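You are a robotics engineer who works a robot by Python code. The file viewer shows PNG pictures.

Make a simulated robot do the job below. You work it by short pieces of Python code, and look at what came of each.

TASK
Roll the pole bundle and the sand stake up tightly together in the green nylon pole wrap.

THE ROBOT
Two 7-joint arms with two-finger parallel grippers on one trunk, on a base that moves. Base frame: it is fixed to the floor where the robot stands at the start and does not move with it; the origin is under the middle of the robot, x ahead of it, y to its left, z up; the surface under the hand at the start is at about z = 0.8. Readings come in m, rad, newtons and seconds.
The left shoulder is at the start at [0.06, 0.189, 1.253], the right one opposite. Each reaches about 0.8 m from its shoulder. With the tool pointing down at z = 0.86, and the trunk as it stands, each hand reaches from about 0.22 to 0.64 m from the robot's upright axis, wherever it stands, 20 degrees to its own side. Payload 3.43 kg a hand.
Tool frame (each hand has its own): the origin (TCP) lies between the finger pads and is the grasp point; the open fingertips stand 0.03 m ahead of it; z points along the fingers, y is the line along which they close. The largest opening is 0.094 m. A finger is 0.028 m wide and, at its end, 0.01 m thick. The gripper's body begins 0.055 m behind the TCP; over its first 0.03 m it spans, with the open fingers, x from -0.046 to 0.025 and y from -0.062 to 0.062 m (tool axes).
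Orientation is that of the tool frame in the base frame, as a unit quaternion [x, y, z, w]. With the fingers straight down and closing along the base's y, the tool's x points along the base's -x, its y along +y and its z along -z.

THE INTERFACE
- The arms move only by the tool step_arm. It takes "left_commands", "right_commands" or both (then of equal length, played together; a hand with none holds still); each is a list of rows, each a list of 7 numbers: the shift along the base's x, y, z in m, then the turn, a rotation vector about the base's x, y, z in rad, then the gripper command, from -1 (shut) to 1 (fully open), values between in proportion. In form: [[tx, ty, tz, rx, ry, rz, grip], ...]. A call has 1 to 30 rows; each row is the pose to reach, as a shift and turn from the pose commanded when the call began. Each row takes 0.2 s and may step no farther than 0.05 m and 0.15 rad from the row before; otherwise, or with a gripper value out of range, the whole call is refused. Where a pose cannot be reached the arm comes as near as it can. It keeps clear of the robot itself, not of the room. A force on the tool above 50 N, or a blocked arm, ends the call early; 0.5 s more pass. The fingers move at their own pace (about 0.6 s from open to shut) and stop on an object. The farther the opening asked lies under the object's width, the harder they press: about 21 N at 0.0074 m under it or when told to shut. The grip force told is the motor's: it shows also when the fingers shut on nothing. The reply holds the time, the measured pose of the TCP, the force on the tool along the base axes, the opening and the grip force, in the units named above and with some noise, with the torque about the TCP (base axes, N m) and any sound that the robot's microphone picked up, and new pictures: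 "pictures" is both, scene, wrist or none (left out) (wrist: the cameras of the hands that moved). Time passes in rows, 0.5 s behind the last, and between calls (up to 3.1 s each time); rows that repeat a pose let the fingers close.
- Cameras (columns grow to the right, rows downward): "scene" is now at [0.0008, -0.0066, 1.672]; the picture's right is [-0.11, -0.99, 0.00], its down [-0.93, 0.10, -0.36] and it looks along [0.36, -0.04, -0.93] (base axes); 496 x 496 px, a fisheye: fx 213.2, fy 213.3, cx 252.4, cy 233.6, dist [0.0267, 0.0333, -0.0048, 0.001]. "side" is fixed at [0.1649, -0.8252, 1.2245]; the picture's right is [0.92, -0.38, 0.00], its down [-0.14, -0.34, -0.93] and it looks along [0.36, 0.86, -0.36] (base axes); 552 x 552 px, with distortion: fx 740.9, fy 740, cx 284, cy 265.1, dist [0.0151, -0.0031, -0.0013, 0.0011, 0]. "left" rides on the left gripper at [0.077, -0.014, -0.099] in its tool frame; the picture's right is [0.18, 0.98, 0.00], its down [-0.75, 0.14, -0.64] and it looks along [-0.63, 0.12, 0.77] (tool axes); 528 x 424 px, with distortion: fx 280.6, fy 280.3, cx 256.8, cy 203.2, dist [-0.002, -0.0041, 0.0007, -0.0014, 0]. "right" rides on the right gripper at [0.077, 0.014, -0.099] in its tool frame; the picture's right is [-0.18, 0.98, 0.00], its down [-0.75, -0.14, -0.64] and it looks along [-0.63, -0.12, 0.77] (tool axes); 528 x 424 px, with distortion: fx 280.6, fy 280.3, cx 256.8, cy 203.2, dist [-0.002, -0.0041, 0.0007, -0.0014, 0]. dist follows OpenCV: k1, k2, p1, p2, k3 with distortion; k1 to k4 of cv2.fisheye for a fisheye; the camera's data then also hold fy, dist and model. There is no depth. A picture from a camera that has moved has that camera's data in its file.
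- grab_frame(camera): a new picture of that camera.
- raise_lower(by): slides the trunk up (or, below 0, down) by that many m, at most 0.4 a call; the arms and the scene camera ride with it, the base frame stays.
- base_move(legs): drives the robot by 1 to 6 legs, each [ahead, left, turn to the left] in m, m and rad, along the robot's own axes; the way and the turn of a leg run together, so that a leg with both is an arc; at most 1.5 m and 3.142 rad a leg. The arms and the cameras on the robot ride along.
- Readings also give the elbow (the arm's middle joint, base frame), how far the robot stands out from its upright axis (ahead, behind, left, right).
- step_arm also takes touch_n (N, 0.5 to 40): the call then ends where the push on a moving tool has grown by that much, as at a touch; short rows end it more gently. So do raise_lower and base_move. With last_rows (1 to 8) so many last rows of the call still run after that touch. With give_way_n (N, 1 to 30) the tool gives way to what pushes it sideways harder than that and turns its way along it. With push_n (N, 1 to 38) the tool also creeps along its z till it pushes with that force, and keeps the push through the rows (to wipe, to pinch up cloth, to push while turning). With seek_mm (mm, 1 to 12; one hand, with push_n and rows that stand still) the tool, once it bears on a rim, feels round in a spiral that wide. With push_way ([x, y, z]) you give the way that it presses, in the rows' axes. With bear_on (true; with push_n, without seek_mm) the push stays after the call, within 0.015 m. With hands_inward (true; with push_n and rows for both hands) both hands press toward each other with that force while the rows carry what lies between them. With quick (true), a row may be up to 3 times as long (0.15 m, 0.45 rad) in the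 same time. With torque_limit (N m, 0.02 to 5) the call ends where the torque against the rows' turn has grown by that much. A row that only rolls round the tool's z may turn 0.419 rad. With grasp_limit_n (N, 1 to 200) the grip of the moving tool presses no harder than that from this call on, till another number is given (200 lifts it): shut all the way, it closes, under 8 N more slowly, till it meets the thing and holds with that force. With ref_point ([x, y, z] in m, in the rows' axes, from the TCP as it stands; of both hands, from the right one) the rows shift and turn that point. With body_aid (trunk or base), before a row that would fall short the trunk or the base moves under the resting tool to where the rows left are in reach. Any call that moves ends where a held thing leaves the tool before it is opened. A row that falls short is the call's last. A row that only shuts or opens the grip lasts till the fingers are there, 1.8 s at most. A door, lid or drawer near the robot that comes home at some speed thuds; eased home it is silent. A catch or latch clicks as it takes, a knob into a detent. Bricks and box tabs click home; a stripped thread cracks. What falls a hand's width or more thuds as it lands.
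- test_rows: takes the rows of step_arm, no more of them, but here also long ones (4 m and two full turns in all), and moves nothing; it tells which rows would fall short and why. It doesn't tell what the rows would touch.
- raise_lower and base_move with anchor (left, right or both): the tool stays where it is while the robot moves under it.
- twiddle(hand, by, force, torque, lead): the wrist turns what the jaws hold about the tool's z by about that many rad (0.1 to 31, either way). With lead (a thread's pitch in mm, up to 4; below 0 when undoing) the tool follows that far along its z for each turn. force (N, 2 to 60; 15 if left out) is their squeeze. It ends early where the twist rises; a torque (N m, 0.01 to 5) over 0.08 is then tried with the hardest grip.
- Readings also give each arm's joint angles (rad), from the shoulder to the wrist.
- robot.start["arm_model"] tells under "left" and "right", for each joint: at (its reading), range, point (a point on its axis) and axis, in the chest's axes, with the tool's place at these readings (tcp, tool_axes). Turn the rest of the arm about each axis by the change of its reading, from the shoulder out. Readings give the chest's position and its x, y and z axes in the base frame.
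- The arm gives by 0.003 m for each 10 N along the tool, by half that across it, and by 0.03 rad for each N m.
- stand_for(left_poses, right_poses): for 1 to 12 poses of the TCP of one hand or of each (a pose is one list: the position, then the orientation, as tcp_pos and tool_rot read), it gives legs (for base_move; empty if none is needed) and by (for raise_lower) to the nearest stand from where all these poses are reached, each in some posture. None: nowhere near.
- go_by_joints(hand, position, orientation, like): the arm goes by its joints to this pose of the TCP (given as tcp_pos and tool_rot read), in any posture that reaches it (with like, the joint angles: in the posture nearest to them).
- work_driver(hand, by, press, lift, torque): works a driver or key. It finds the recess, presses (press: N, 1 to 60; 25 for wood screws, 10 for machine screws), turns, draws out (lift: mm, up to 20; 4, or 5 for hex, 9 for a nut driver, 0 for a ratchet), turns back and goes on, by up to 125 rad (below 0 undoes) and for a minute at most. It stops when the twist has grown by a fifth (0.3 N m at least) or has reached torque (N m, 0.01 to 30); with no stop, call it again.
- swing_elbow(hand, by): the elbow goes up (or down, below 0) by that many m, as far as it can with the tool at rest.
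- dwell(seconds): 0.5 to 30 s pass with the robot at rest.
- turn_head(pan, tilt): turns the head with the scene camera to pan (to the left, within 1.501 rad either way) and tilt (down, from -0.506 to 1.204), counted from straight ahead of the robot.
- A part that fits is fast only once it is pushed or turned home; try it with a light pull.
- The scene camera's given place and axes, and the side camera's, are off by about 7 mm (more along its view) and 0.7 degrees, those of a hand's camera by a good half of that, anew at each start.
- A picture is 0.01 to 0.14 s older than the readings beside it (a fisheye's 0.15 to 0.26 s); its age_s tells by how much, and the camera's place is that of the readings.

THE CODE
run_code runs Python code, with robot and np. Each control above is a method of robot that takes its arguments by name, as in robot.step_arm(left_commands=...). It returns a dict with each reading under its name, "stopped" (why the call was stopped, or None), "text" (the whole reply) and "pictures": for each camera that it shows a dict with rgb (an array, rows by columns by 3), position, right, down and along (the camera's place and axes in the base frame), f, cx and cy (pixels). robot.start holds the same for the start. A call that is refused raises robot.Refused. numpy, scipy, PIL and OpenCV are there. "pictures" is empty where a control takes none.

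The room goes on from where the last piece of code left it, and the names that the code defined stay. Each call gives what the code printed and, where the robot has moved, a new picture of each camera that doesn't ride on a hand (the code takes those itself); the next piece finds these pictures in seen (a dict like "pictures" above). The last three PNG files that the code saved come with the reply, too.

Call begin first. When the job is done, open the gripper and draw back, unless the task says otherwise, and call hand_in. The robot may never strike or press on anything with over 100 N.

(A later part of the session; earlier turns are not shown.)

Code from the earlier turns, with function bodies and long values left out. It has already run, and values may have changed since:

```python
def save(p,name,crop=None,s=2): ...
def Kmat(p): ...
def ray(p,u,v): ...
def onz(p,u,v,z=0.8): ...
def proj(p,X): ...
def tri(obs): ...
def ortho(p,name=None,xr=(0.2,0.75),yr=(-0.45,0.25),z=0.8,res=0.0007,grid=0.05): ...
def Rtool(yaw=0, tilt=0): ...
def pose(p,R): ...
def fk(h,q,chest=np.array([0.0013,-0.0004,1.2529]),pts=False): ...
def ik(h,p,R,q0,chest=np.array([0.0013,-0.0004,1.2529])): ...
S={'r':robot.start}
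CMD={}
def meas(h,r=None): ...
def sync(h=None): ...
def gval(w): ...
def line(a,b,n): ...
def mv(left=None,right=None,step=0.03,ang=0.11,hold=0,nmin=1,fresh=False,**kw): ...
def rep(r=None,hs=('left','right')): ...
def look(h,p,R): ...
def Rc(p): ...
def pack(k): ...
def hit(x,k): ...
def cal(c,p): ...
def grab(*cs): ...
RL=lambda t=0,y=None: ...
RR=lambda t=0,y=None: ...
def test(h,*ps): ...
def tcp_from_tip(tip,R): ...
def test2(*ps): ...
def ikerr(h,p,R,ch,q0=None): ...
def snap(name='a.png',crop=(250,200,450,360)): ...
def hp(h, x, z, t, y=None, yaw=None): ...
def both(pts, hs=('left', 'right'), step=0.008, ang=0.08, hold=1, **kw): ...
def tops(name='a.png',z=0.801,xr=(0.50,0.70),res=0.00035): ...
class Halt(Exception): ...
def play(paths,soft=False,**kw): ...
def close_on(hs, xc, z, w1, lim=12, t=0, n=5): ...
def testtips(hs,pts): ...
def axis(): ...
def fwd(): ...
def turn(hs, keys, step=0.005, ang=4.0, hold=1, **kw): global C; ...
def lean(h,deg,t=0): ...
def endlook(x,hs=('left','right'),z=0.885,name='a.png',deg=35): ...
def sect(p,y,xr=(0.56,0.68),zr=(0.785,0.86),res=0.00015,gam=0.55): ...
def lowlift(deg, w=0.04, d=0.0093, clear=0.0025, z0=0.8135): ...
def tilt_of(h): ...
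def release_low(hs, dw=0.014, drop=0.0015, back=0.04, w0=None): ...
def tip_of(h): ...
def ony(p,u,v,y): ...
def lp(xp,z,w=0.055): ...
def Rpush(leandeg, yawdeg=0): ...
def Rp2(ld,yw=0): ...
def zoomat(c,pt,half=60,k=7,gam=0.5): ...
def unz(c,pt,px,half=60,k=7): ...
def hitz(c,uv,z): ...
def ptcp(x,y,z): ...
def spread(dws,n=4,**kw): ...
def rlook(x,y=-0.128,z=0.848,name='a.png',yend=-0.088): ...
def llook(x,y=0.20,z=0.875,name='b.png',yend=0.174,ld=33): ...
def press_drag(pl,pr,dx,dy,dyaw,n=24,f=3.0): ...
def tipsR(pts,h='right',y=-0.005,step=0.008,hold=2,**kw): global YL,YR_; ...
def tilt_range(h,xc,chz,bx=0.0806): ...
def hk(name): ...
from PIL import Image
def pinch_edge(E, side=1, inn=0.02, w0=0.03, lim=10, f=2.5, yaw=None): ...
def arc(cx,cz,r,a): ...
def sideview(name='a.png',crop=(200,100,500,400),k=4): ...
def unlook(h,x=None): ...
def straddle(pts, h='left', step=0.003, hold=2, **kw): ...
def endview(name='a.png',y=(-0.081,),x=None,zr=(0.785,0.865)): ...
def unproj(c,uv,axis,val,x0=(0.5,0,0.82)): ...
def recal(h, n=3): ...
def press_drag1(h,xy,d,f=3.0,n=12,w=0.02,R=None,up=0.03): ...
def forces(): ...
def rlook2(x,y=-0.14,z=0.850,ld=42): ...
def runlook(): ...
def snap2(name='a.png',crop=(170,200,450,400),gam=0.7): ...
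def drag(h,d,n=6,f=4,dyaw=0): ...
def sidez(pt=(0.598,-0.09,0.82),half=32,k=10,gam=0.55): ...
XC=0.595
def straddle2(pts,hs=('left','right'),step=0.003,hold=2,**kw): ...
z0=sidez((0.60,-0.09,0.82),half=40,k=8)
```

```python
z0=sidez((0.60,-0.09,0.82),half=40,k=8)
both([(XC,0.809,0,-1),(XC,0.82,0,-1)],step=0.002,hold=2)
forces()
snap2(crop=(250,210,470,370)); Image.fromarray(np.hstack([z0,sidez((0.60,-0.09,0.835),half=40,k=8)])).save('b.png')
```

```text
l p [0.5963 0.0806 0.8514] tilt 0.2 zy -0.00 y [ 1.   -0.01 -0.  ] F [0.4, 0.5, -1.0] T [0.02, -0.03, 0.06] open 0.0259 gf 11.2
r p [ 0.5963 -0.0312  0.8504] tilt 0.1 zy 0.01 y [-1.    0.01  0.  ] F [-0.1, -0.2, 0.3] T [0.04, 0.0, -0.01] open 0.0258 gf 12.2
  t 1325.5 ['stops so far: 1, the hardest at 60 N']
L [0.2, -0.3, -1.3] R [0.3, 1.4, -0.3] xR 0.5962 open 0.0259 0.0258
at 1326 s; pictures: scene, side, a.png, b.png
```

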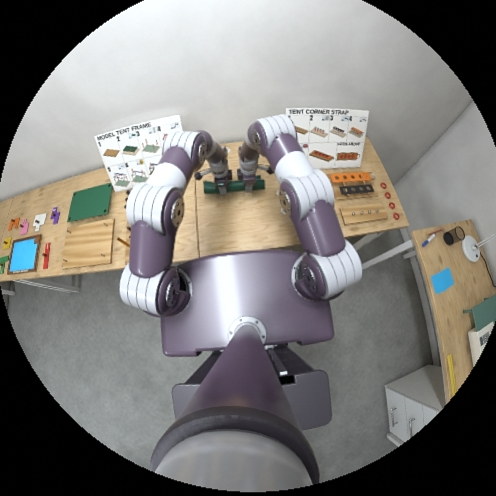

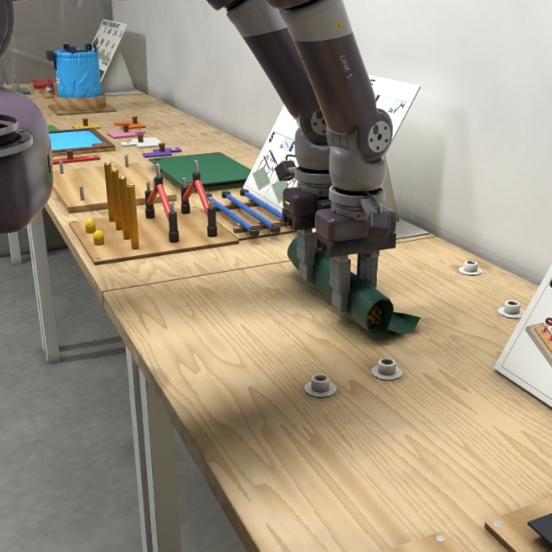

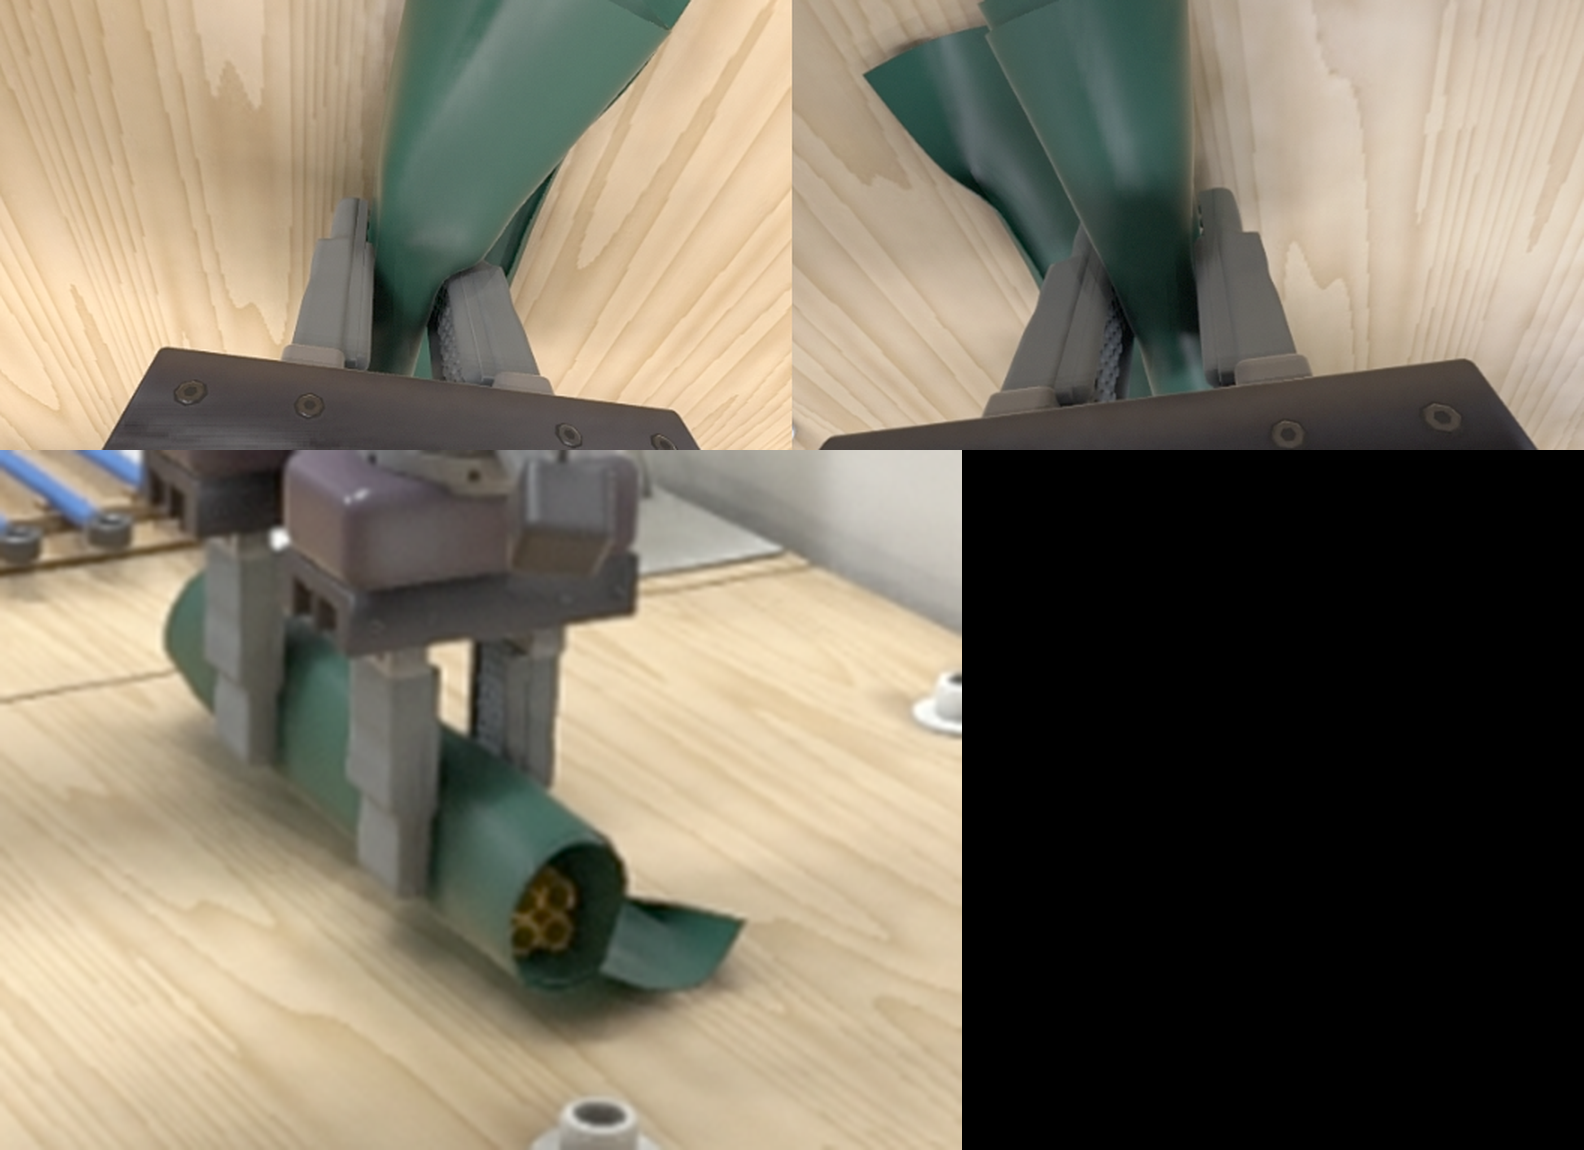

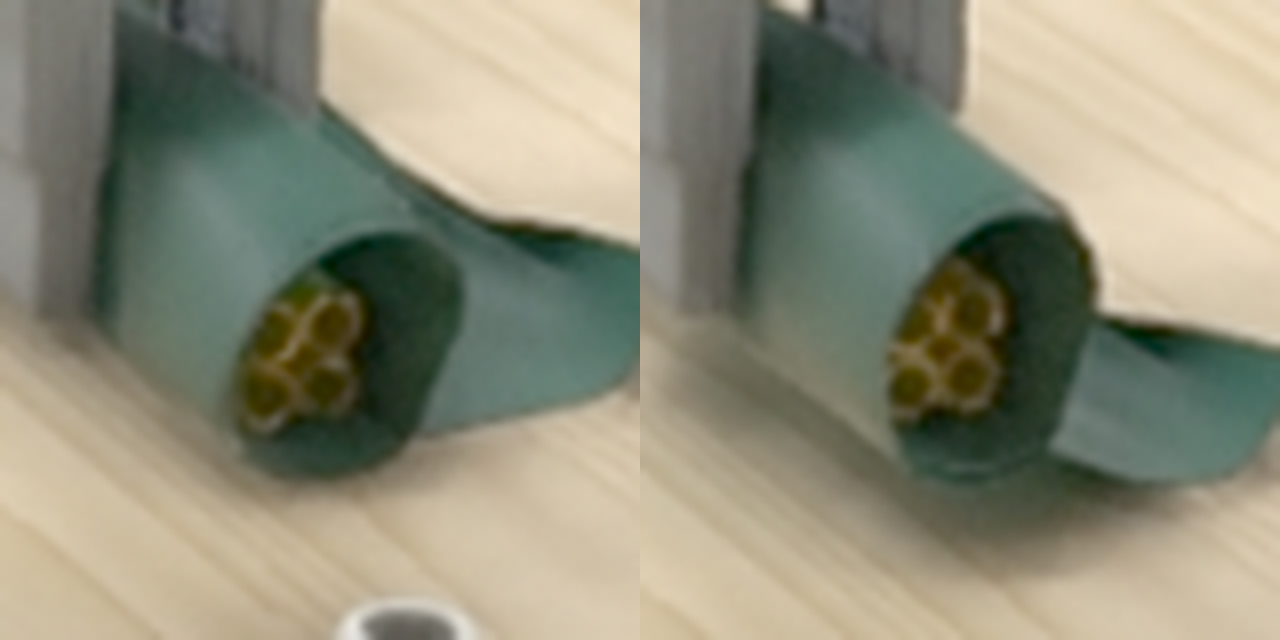

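```python
both([(0.585,0.86,0,-1),(0.55,0.895,0,-1),(0.49,0.897,0,-1)],step=0.006,hold=3)
sideview(crop=(190,150,430,380),k=5)
```

```text
l p [0.4911 0.0812 0.9281] tilt 0.2 zy -0.00 y [ 1.   -0.01 -0.  ] F [2.9, -1.6, -0.9] T [0.01, -0.01, 0.08] open 0.0259 gf 11.3
r p [ 0.4914 -0.0301  0.9273] tilt 0.1 zy 0.01 y [-1.  0.  0.] F [-0.9, 0.9, -0.6] T [0.03, 0.02, 0.07] open 0.0258 gf 12.2
  t 1332.5 ['stops so far: 1, the hardest at 60 N']
at 1333 s; pictures: scene, side, a.png
```

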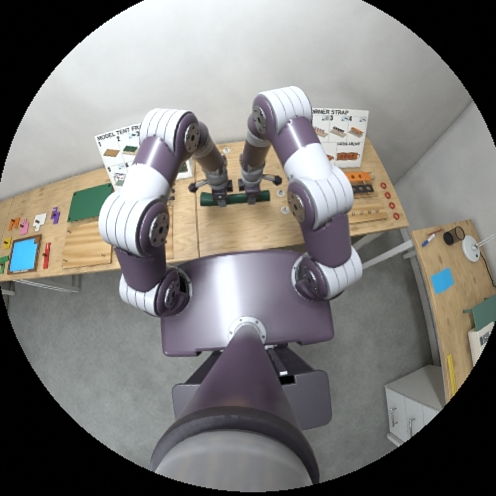

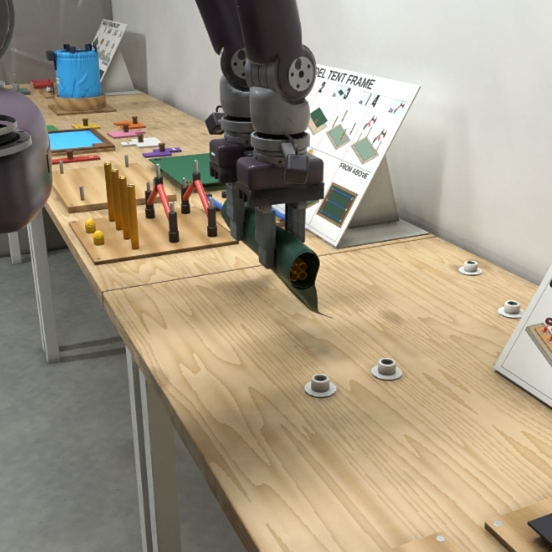

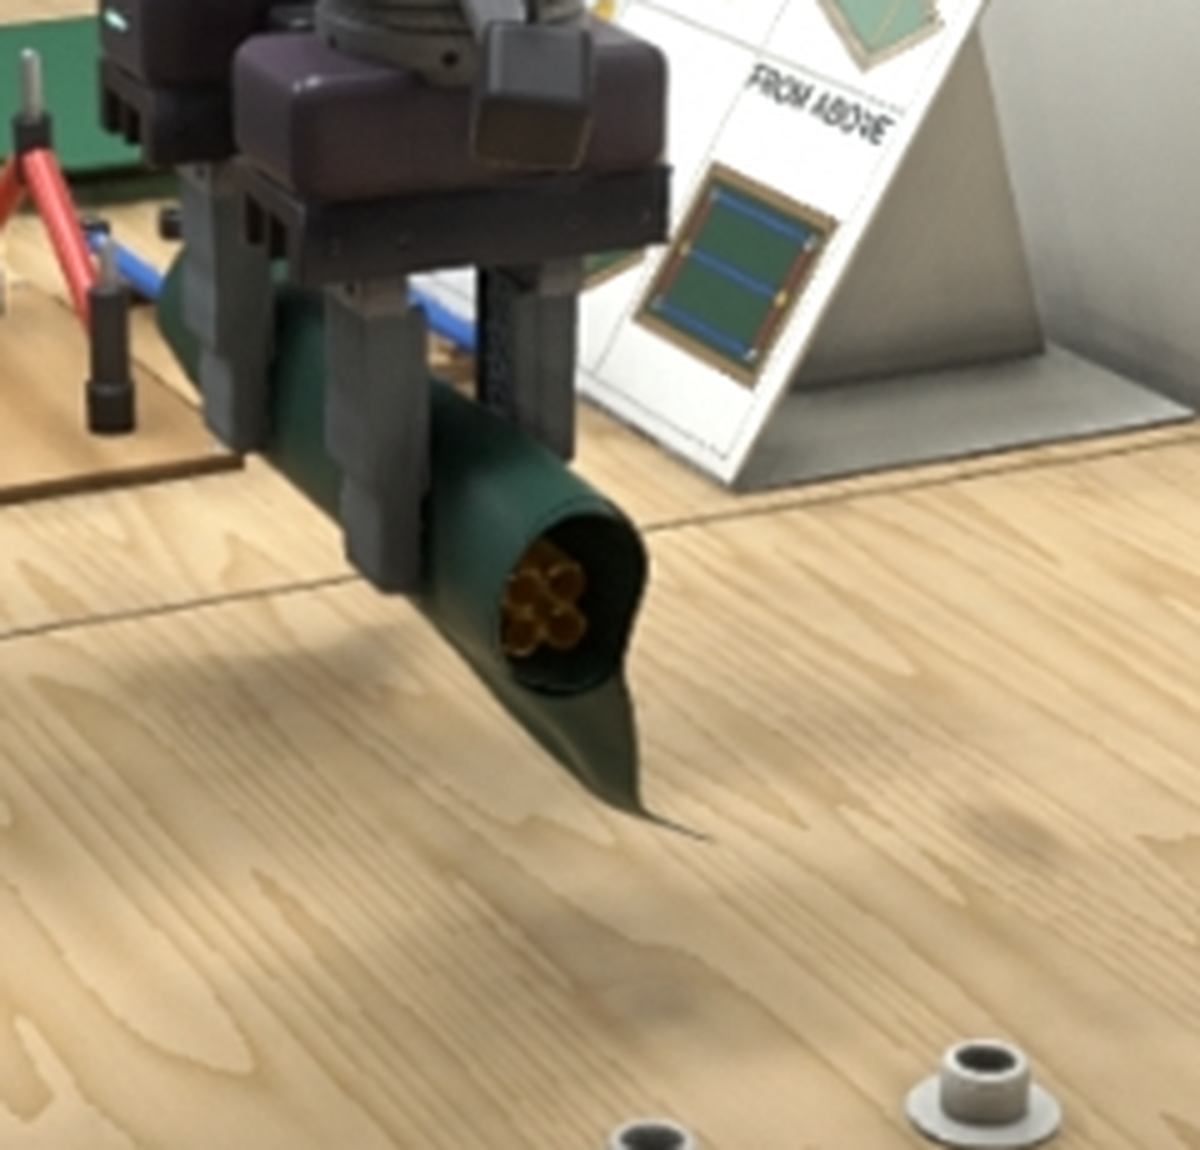

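```python
print('knee',unproj('side',(190+640/5,150+810/5),1,-0.10),'lip',unproj('side',(190+710/5,150+838/5),1,-0.10),'bottom',unproj('side',(190+570/5,150+692/5),1,-0.10),'bundle',unproj('side',(190+545/5,150+607/5),1,-0.081))
before={h:meas(h)[0] for h in('left','right')}
r=robot.base_move(legs=[[-0.08,0,0]]); S['r']=r
print(r['text'][:1500])
```

```text
knee [ 0.5128 -0.1     0.8561] lip [ 0.5318 -0.1     0.8453] bottom [ 0.4939 -0.1     0.8899] bundle [ 0.4956 -0.081   0.9042]
time: 1336.0
left_tcp_pos: [0.41, 0.0799, 0.929]
left_tool_rot: [0.71, 0.705, -0.001, 0.001]
left_ft_force: [0.7, -0.7, -0.7]
left_wrist_torque: [0.0, -0.05, 0.07]
left_opening: 0.0259
left_finger_force: 11.6
left_joint angles: [-0.375, 0.578, 0.576, 1.613, 0.003, 0.374, -1.208]
left_elbow: [0.289, 0.1278, 1.3738]
right_tcp_pos: [0.4101, -0.0304, 0.9283]
right_tool_rot: [-0.706, 0.708, 0.002, 0.003]
right_ft_force: [-1.4, 1.0, -0.1]
right_wrist_torque: [0.07, 0.04, 0.0]
right_opening: 0.0258
right_finger_force: 11.7
right_joint angles: [-0.346, 0.798, 0.15, 1.908, 0.024, 0.281, -1.244]
right_elbow: [0.3065, -0.0685, 1.3854]
trunk travel left (down, up): [-0.78, 0.21]
robot x, y, heading: [-0.0004, 0.03, 0.003]
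stands out: [0.463, 0.241, 0.274, 0.273]
chest position: [-0.0008, 0.0303, 1.2068]
chest axes: [[1.0, 0.0001, -0.0006], [-0.0001, 1.0, 0.0], [0.0006, 0.0, 1.0]]
head pan, tilt: [-0.113, 1.201]
stops so far: 1, the hardest at 60 N
at 1336 s; pictures: scene, side
```

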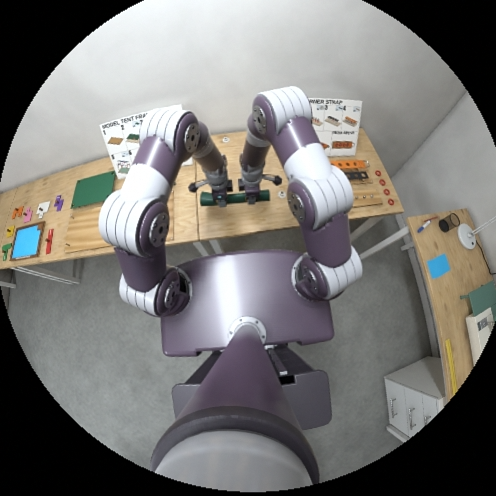

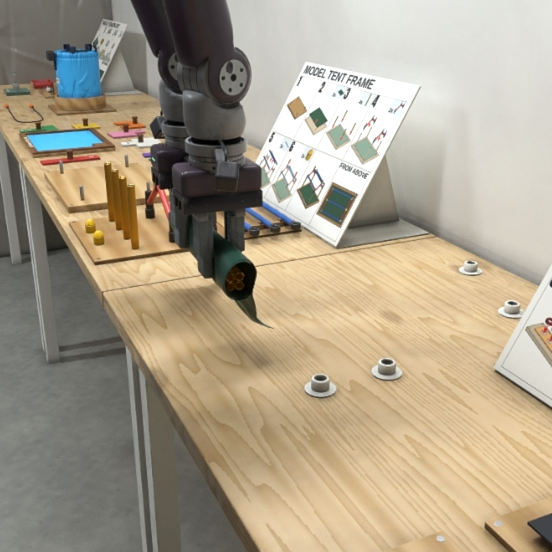

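```python
for h in('left','right'): CMD[h]=(CMD[h][0]+[-0.0802,0,0.0008],CMD[h][1])
print(CMD['left'][0],meas('left')[0],CMD['right'][0],meas('right')[0])
testtips(('left','right'),[(0.33,0.885,0),(0.255,0.885,0),(0.255,0.81,0),(0.35,0.81,0),(0.54,0.81,0)])
```

```text
[0.4102 0.08   0.9278] [0.41   0.0799 0.929 ] [ 0.4093 -0.03    0.9278] [ 0.4101 -0.0304  0.9283]
every row is in reach
at 1336 s; pictures: scene, side
```

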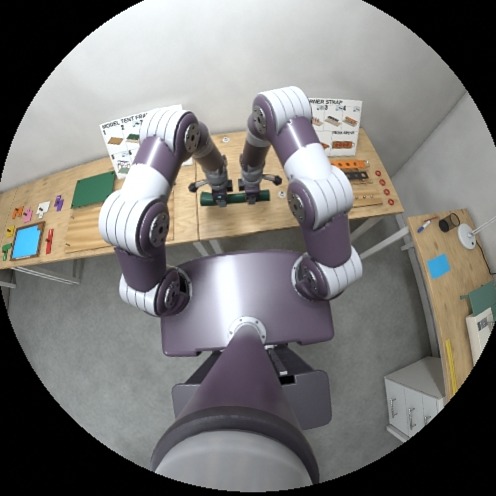

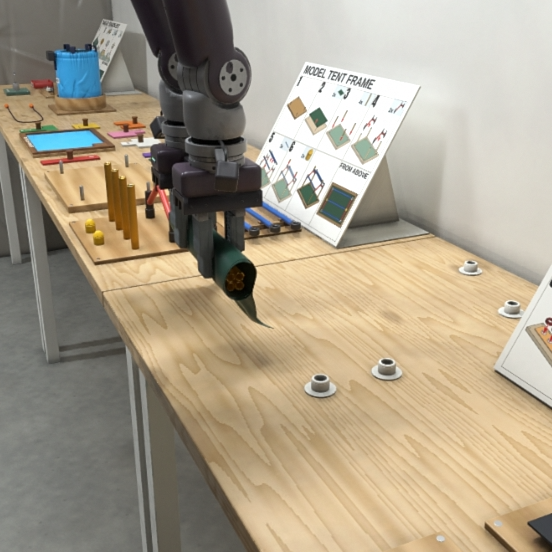

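```python
both([(0.33,0.88,0,-1)],step=0.006,hold=1)
both([(0.256,0.875,0,-1)],step=0.006,hold=2)
snap2(crop=(50,170,290,420))
```

```text
l p [0.3317 0.0808 0.9114] tilt 0.0 zy -0.00 y [ 1.   -0.01  0.  ] F [1.2, 0.1, -1.9] T [-0.01, -0.04, 0.08] open 0.0259 gf 10.6
r p [ 0.3309 -0.0304  0.9101] tilt -0.0 zy 0.01 y [-1.  0.  0.] F [-1.7, 0.6, 0.8] T [0.05, 0.05, 0.05] open 0.0258 gf 12.4
  t 1339.3 ['stops so far: 1, the hardest at 60 N']
l p [0.2581 0.0812 0.9059] tilt 0.2 zy -0.00 y [ 1.   -0.01 -0.  ] F [-0.2, -0.1, 0.2] T [0.02, -0.03, 0.05] open 0.0259 gf 11.1
r p [ 0.2563 -0.0299  0.9052] tilt -0.2 zy 0.01 y [-1.    0.01 -0.  ] F [0.3, -0.2, -0.5] T [0.03, 0.05, -0.02] open 0.0258 gf 12.9
  t 1342.7 ['stops so far: 1, the hardest at 60 N']
at 1343 s; pictures: scene, side, a.png
```

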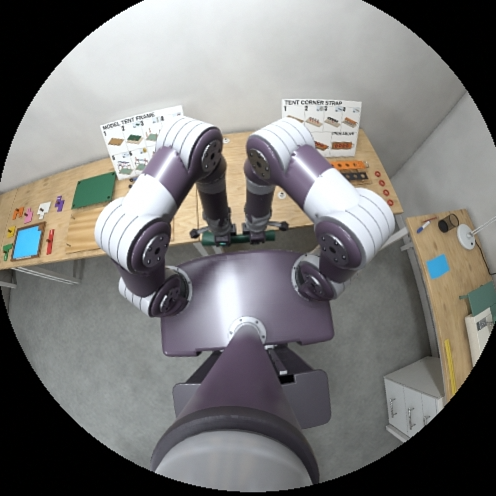

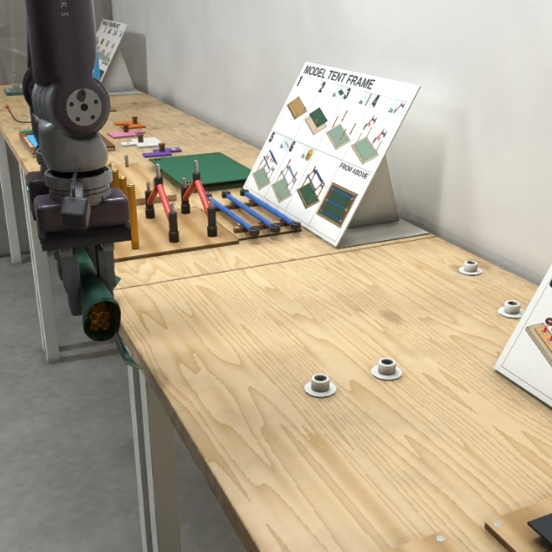

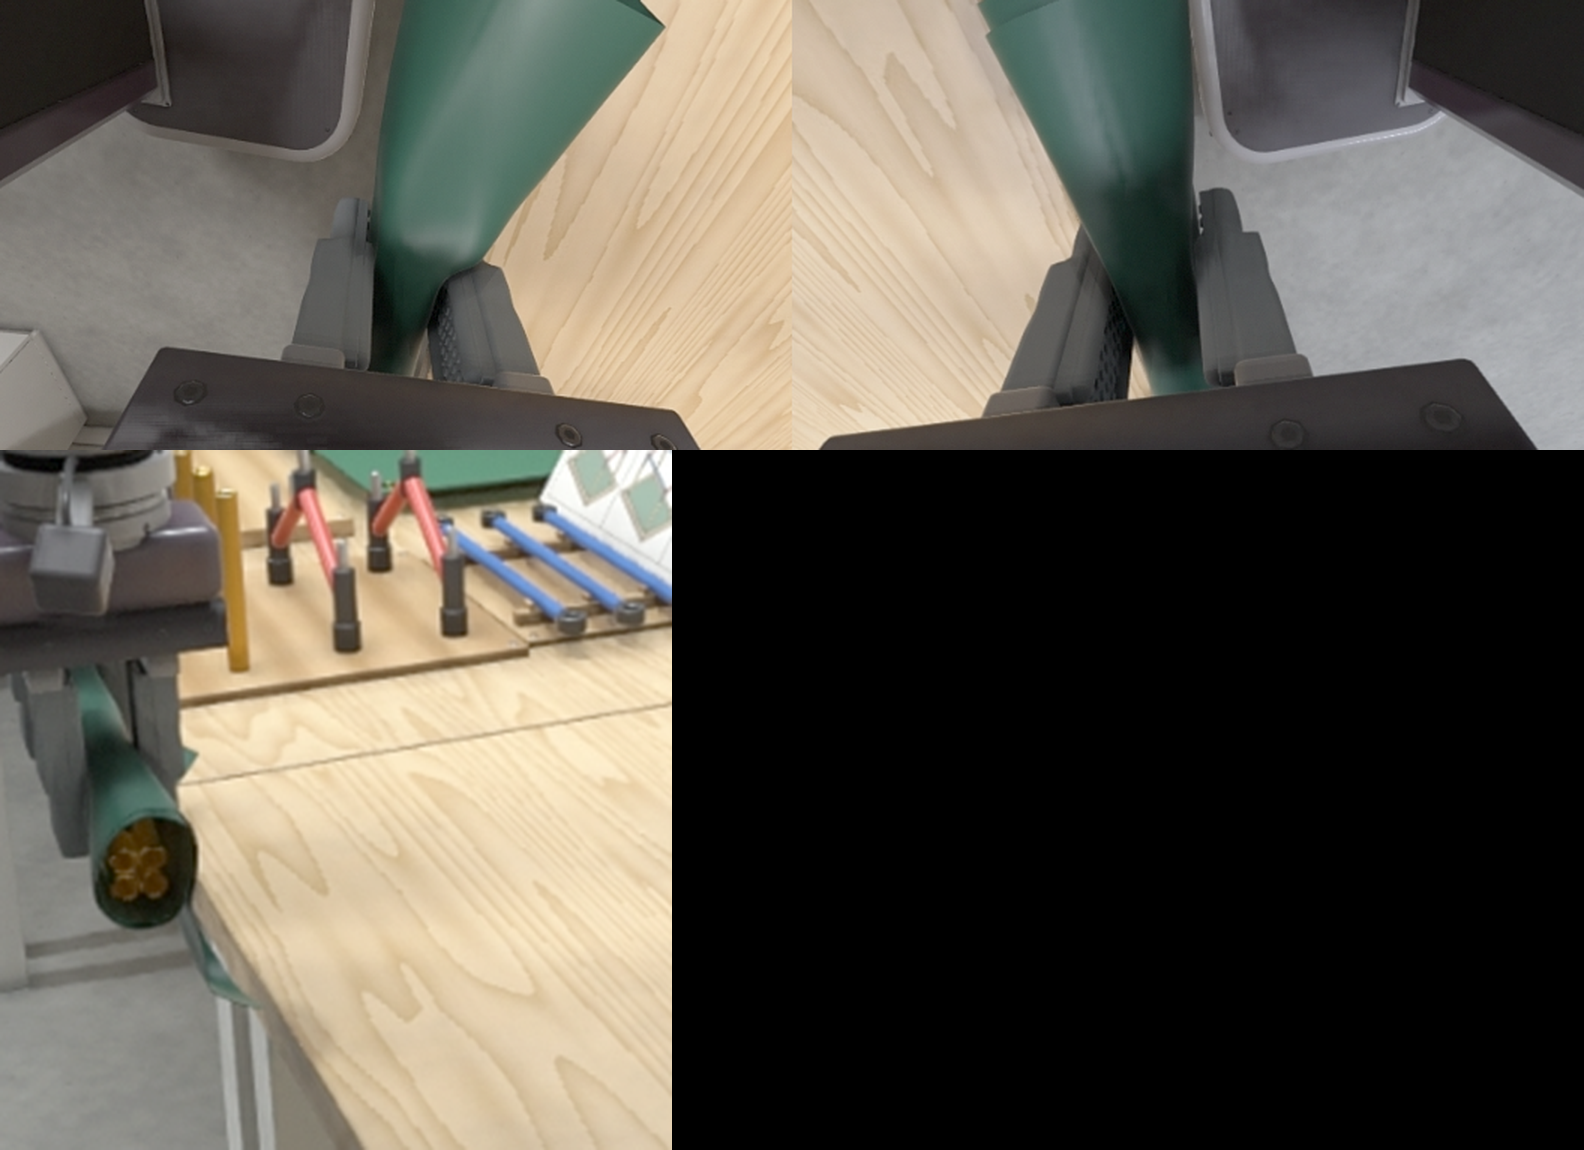

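```python
sideview('a.png',crop=(50,230,170,400),k=7)
k=700/250
print('left corner',unproj('side',(50+198/k,170+(752-450)/k),1,0.168),'right corner',unproj('side',(50+258/k,170+(1005-450)/k),1,-0.10))
print('table edge at seam',unproj('side',(103,291),2,0.80))
print('bundle',unproj('side',(50+138/k,170+(873-450)/k),1,-0.081))
```

```text
left corner [0.326  0.168  0.8278] right corner [ 0.2977 -0.1     0.8247]
table edge at seam [0.3032 0.1956 0.8   ]
bundle [ 0.2586 -0.081   0.8813]
at 1343 s; pictures: a.png
```

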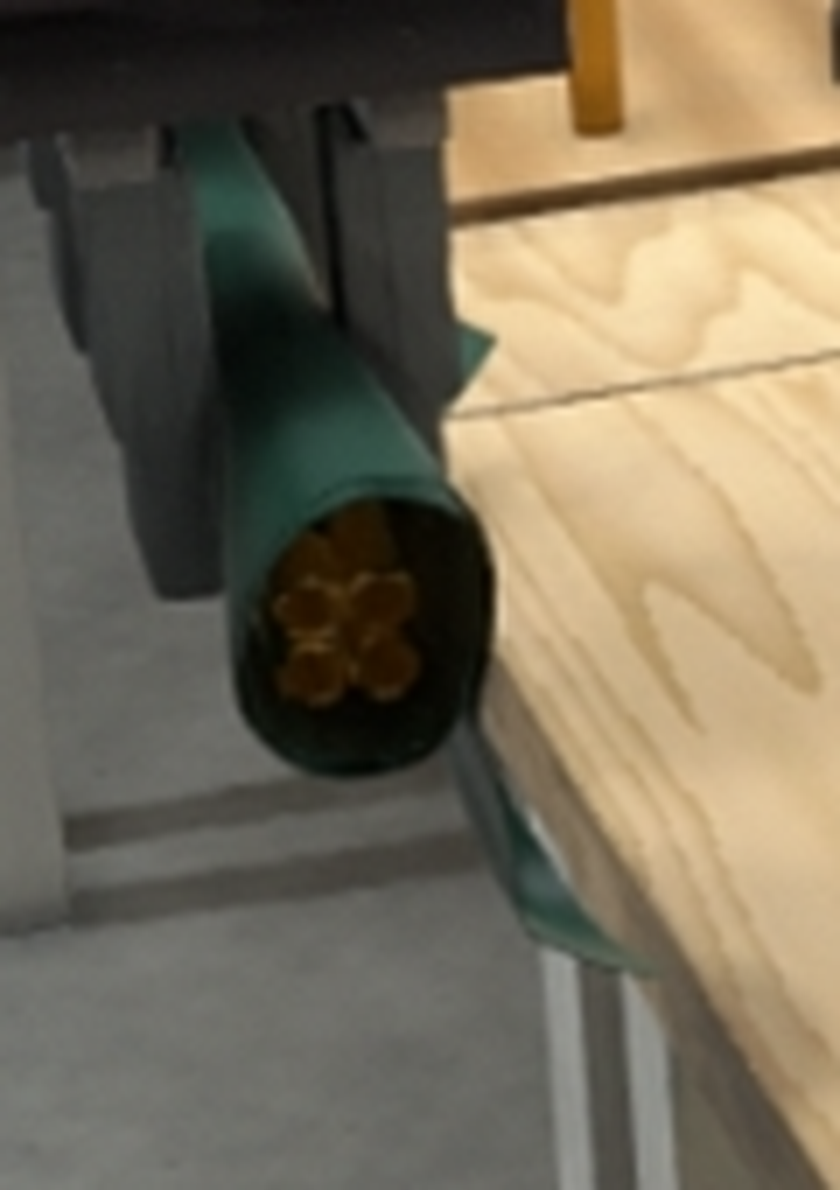

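```python
testtips(('left','right'),[(0.24,0.87,0),(0.232,0.86,0),(0.232,0.83,0),(0.25,0.811,0)])
```

```text
every row is in reach
at 1343 s; pictures: scene, side
```

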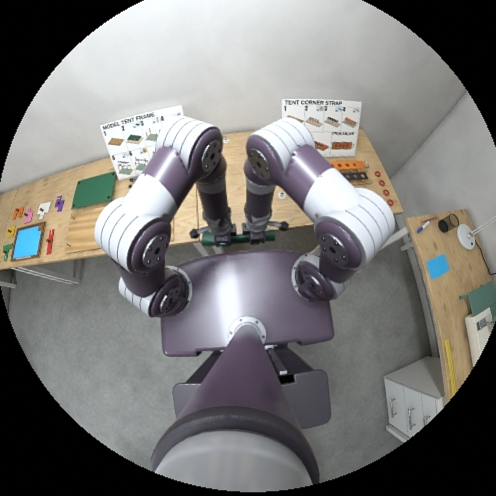

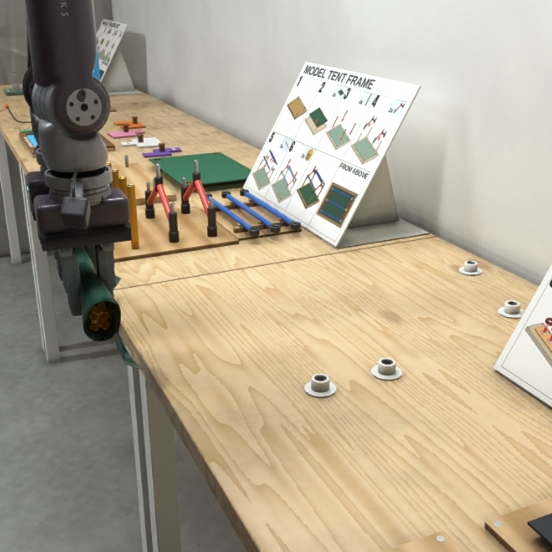

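```python
both([(0.236,0.862,0,-1),(0.234,0.83,0,-1),(0.245,0.8135,0,-1)],step=0.005,hold=2)
sideview('a.png',crop=(40,250,180,430),k=6)
```

```text
l p [0.2459 0.0813 0.844 ] tilt 0.2 zy -0.00 y [ 1.   -0.01 -0.  ] F [-0.1, -0.2, -1.3] T [0.01, -0.04, 0.09] open 0.0259 gf 11.1
r p [ 0.2454 -0.0302  0.8449] tilt -0.0 zy 0.01 y [-1.  0.  0.] F [-0.3, 0.5, -0.4] T [0.01, 0.03, 0.02] open 0.0258 gf 12.1
  t 1346.5 ['stops so far: 1, the hardest at 60 N']
at 1347 s; pictures: scene, side, a.png
```

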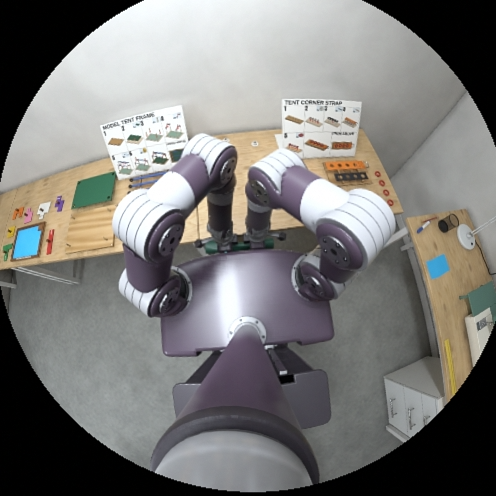

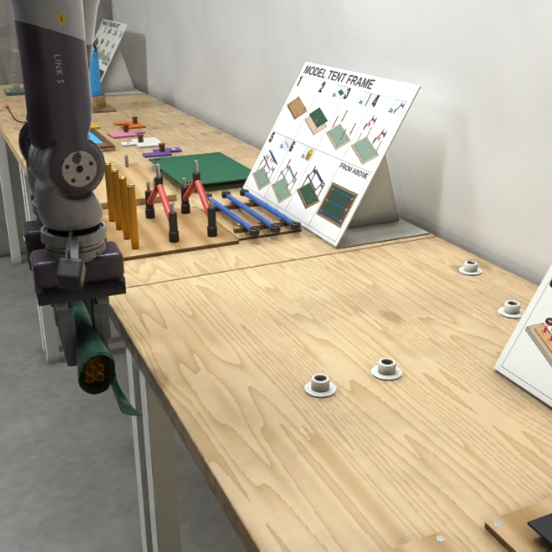

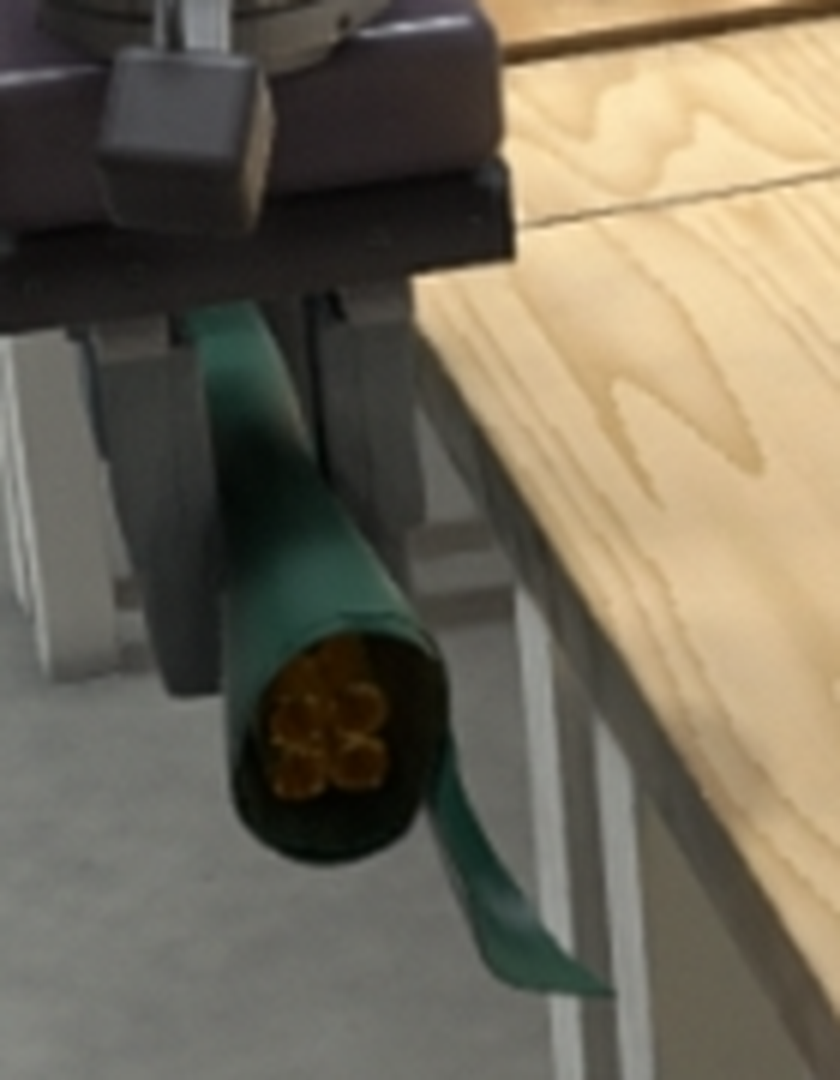

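```python
both([(0.285,0.8125,0,-1)],step=0.004,hold=0,verbose=False)
both([(0.315,0.8125,0,-1)],step=0.003,hold=1,touch_n=5)
sideview('a.png',crop=(70,250,210,430),k=6)
```

```text
l p [0.3167 0.0803 0.843 ] tilt 0.2 zy -0.00 y [ 1.   -0.01 -0.  ] F [-0.4, 0.3, -2.1] T [0.02, -0.01, 0.04] open 0.0259 gf 10.9
r p [ 0.3165 -0.0296  0.841 ] tilt -0.0 zy 0.01 y [-1.    0.01  0.  ] F [-0.7, -1.1, -0.1] T [-0.01, 0.05, 0.0] open 0.0258 gf 12.6
  t 1352.3 ['stops so far: 1, the hardest at 60 N']
at 1352 s; pictures: scene, side, a.png
```

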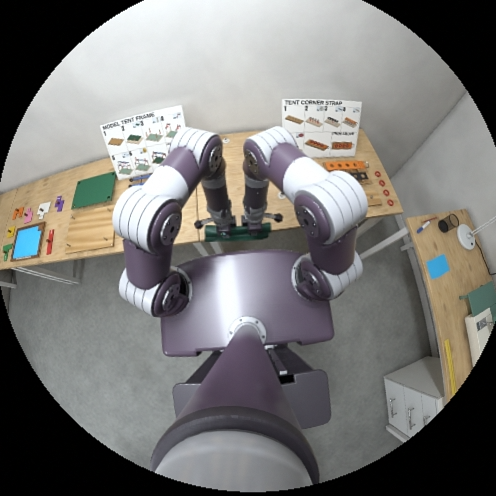

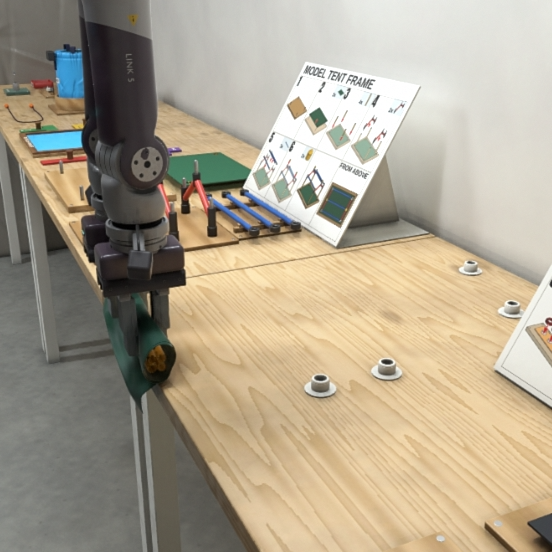

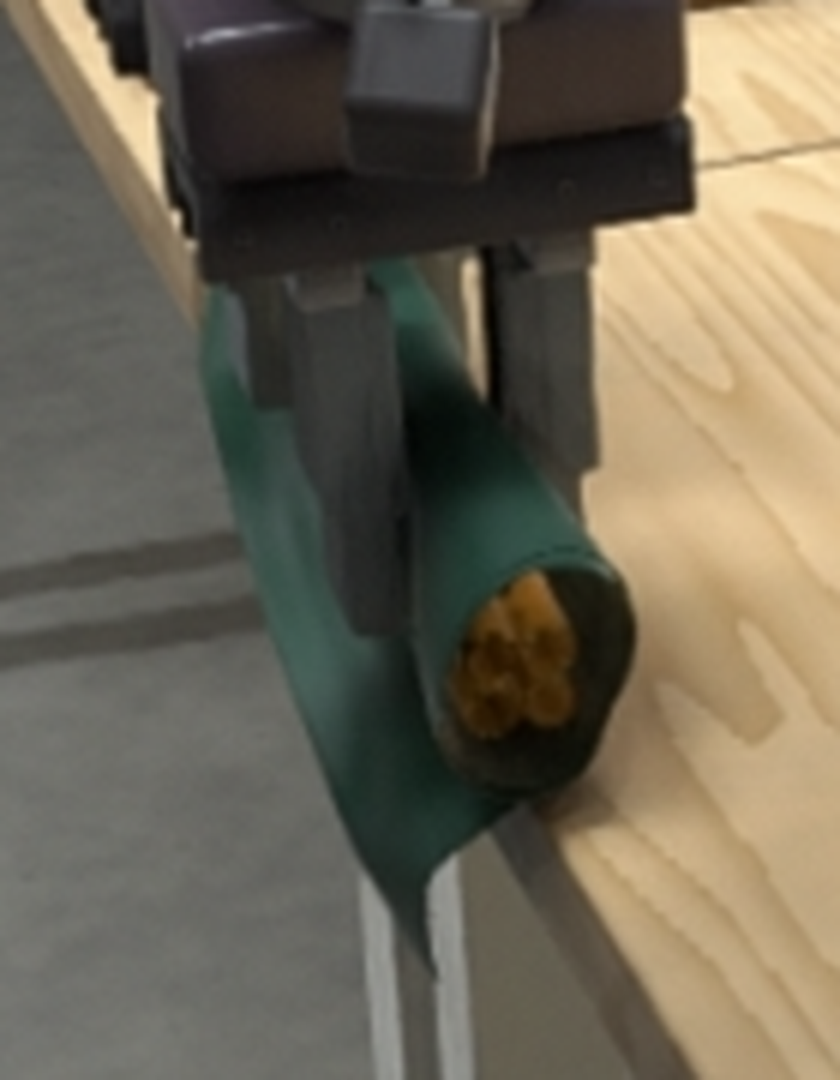

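```python
both([(0.345,0.812,0,-1)],step=0.003,hold=1,touch_n=5)
sideview('a.png',crop=(90,250,230,430),k=6)
both([(0.385,0.812,0,-1)],step=0.003,hold=1,touch_n=5)
snap2('b.png',crop=(110,250,270,410))
```

```text
l p [0.3471 0.08   0.8424] tilt 0.2 zy -0.00 y [ 1.   -0.01 -0.  ] F [0.8, 0.1, 0.0] T [0.05, 0.01, 0.04] open 0.0259 gf 11.2
r p [ 0.346  -0.0304  0.8424] tilt -0.0 zy 0.01 y [-1.    0.01  0.  ] F [-0.7, -0.1, 0.3] T [0.04, 0.02, -0.07] open 0.0258 gf 11.9
  t 1354.9 ['stops so far: 1, the hardest at 60 N']
l p [0.3871 0.081  0.8422] tilt 0.2 zy -0.00 y [ 1.   -0.01 -0.  ] F [0.1, 0.0, -1.3] T [0.01, 0.0, 0.05] open 0.0259 gf 11.4
r p [ 0.3869 -0.0309  0.8421] tilt -0.0 zy 0.01 y [-1.    0.01  0.  ] F [0.5, 0.7, 0.4] T [0.02, 0.04, -0.08] open 0.0258 gf 11.7
  t 1358.1 ['stops so far: 1, the hardest at 60 N']
at 1358 s; pictures: scene, side, a.png, b.png
```

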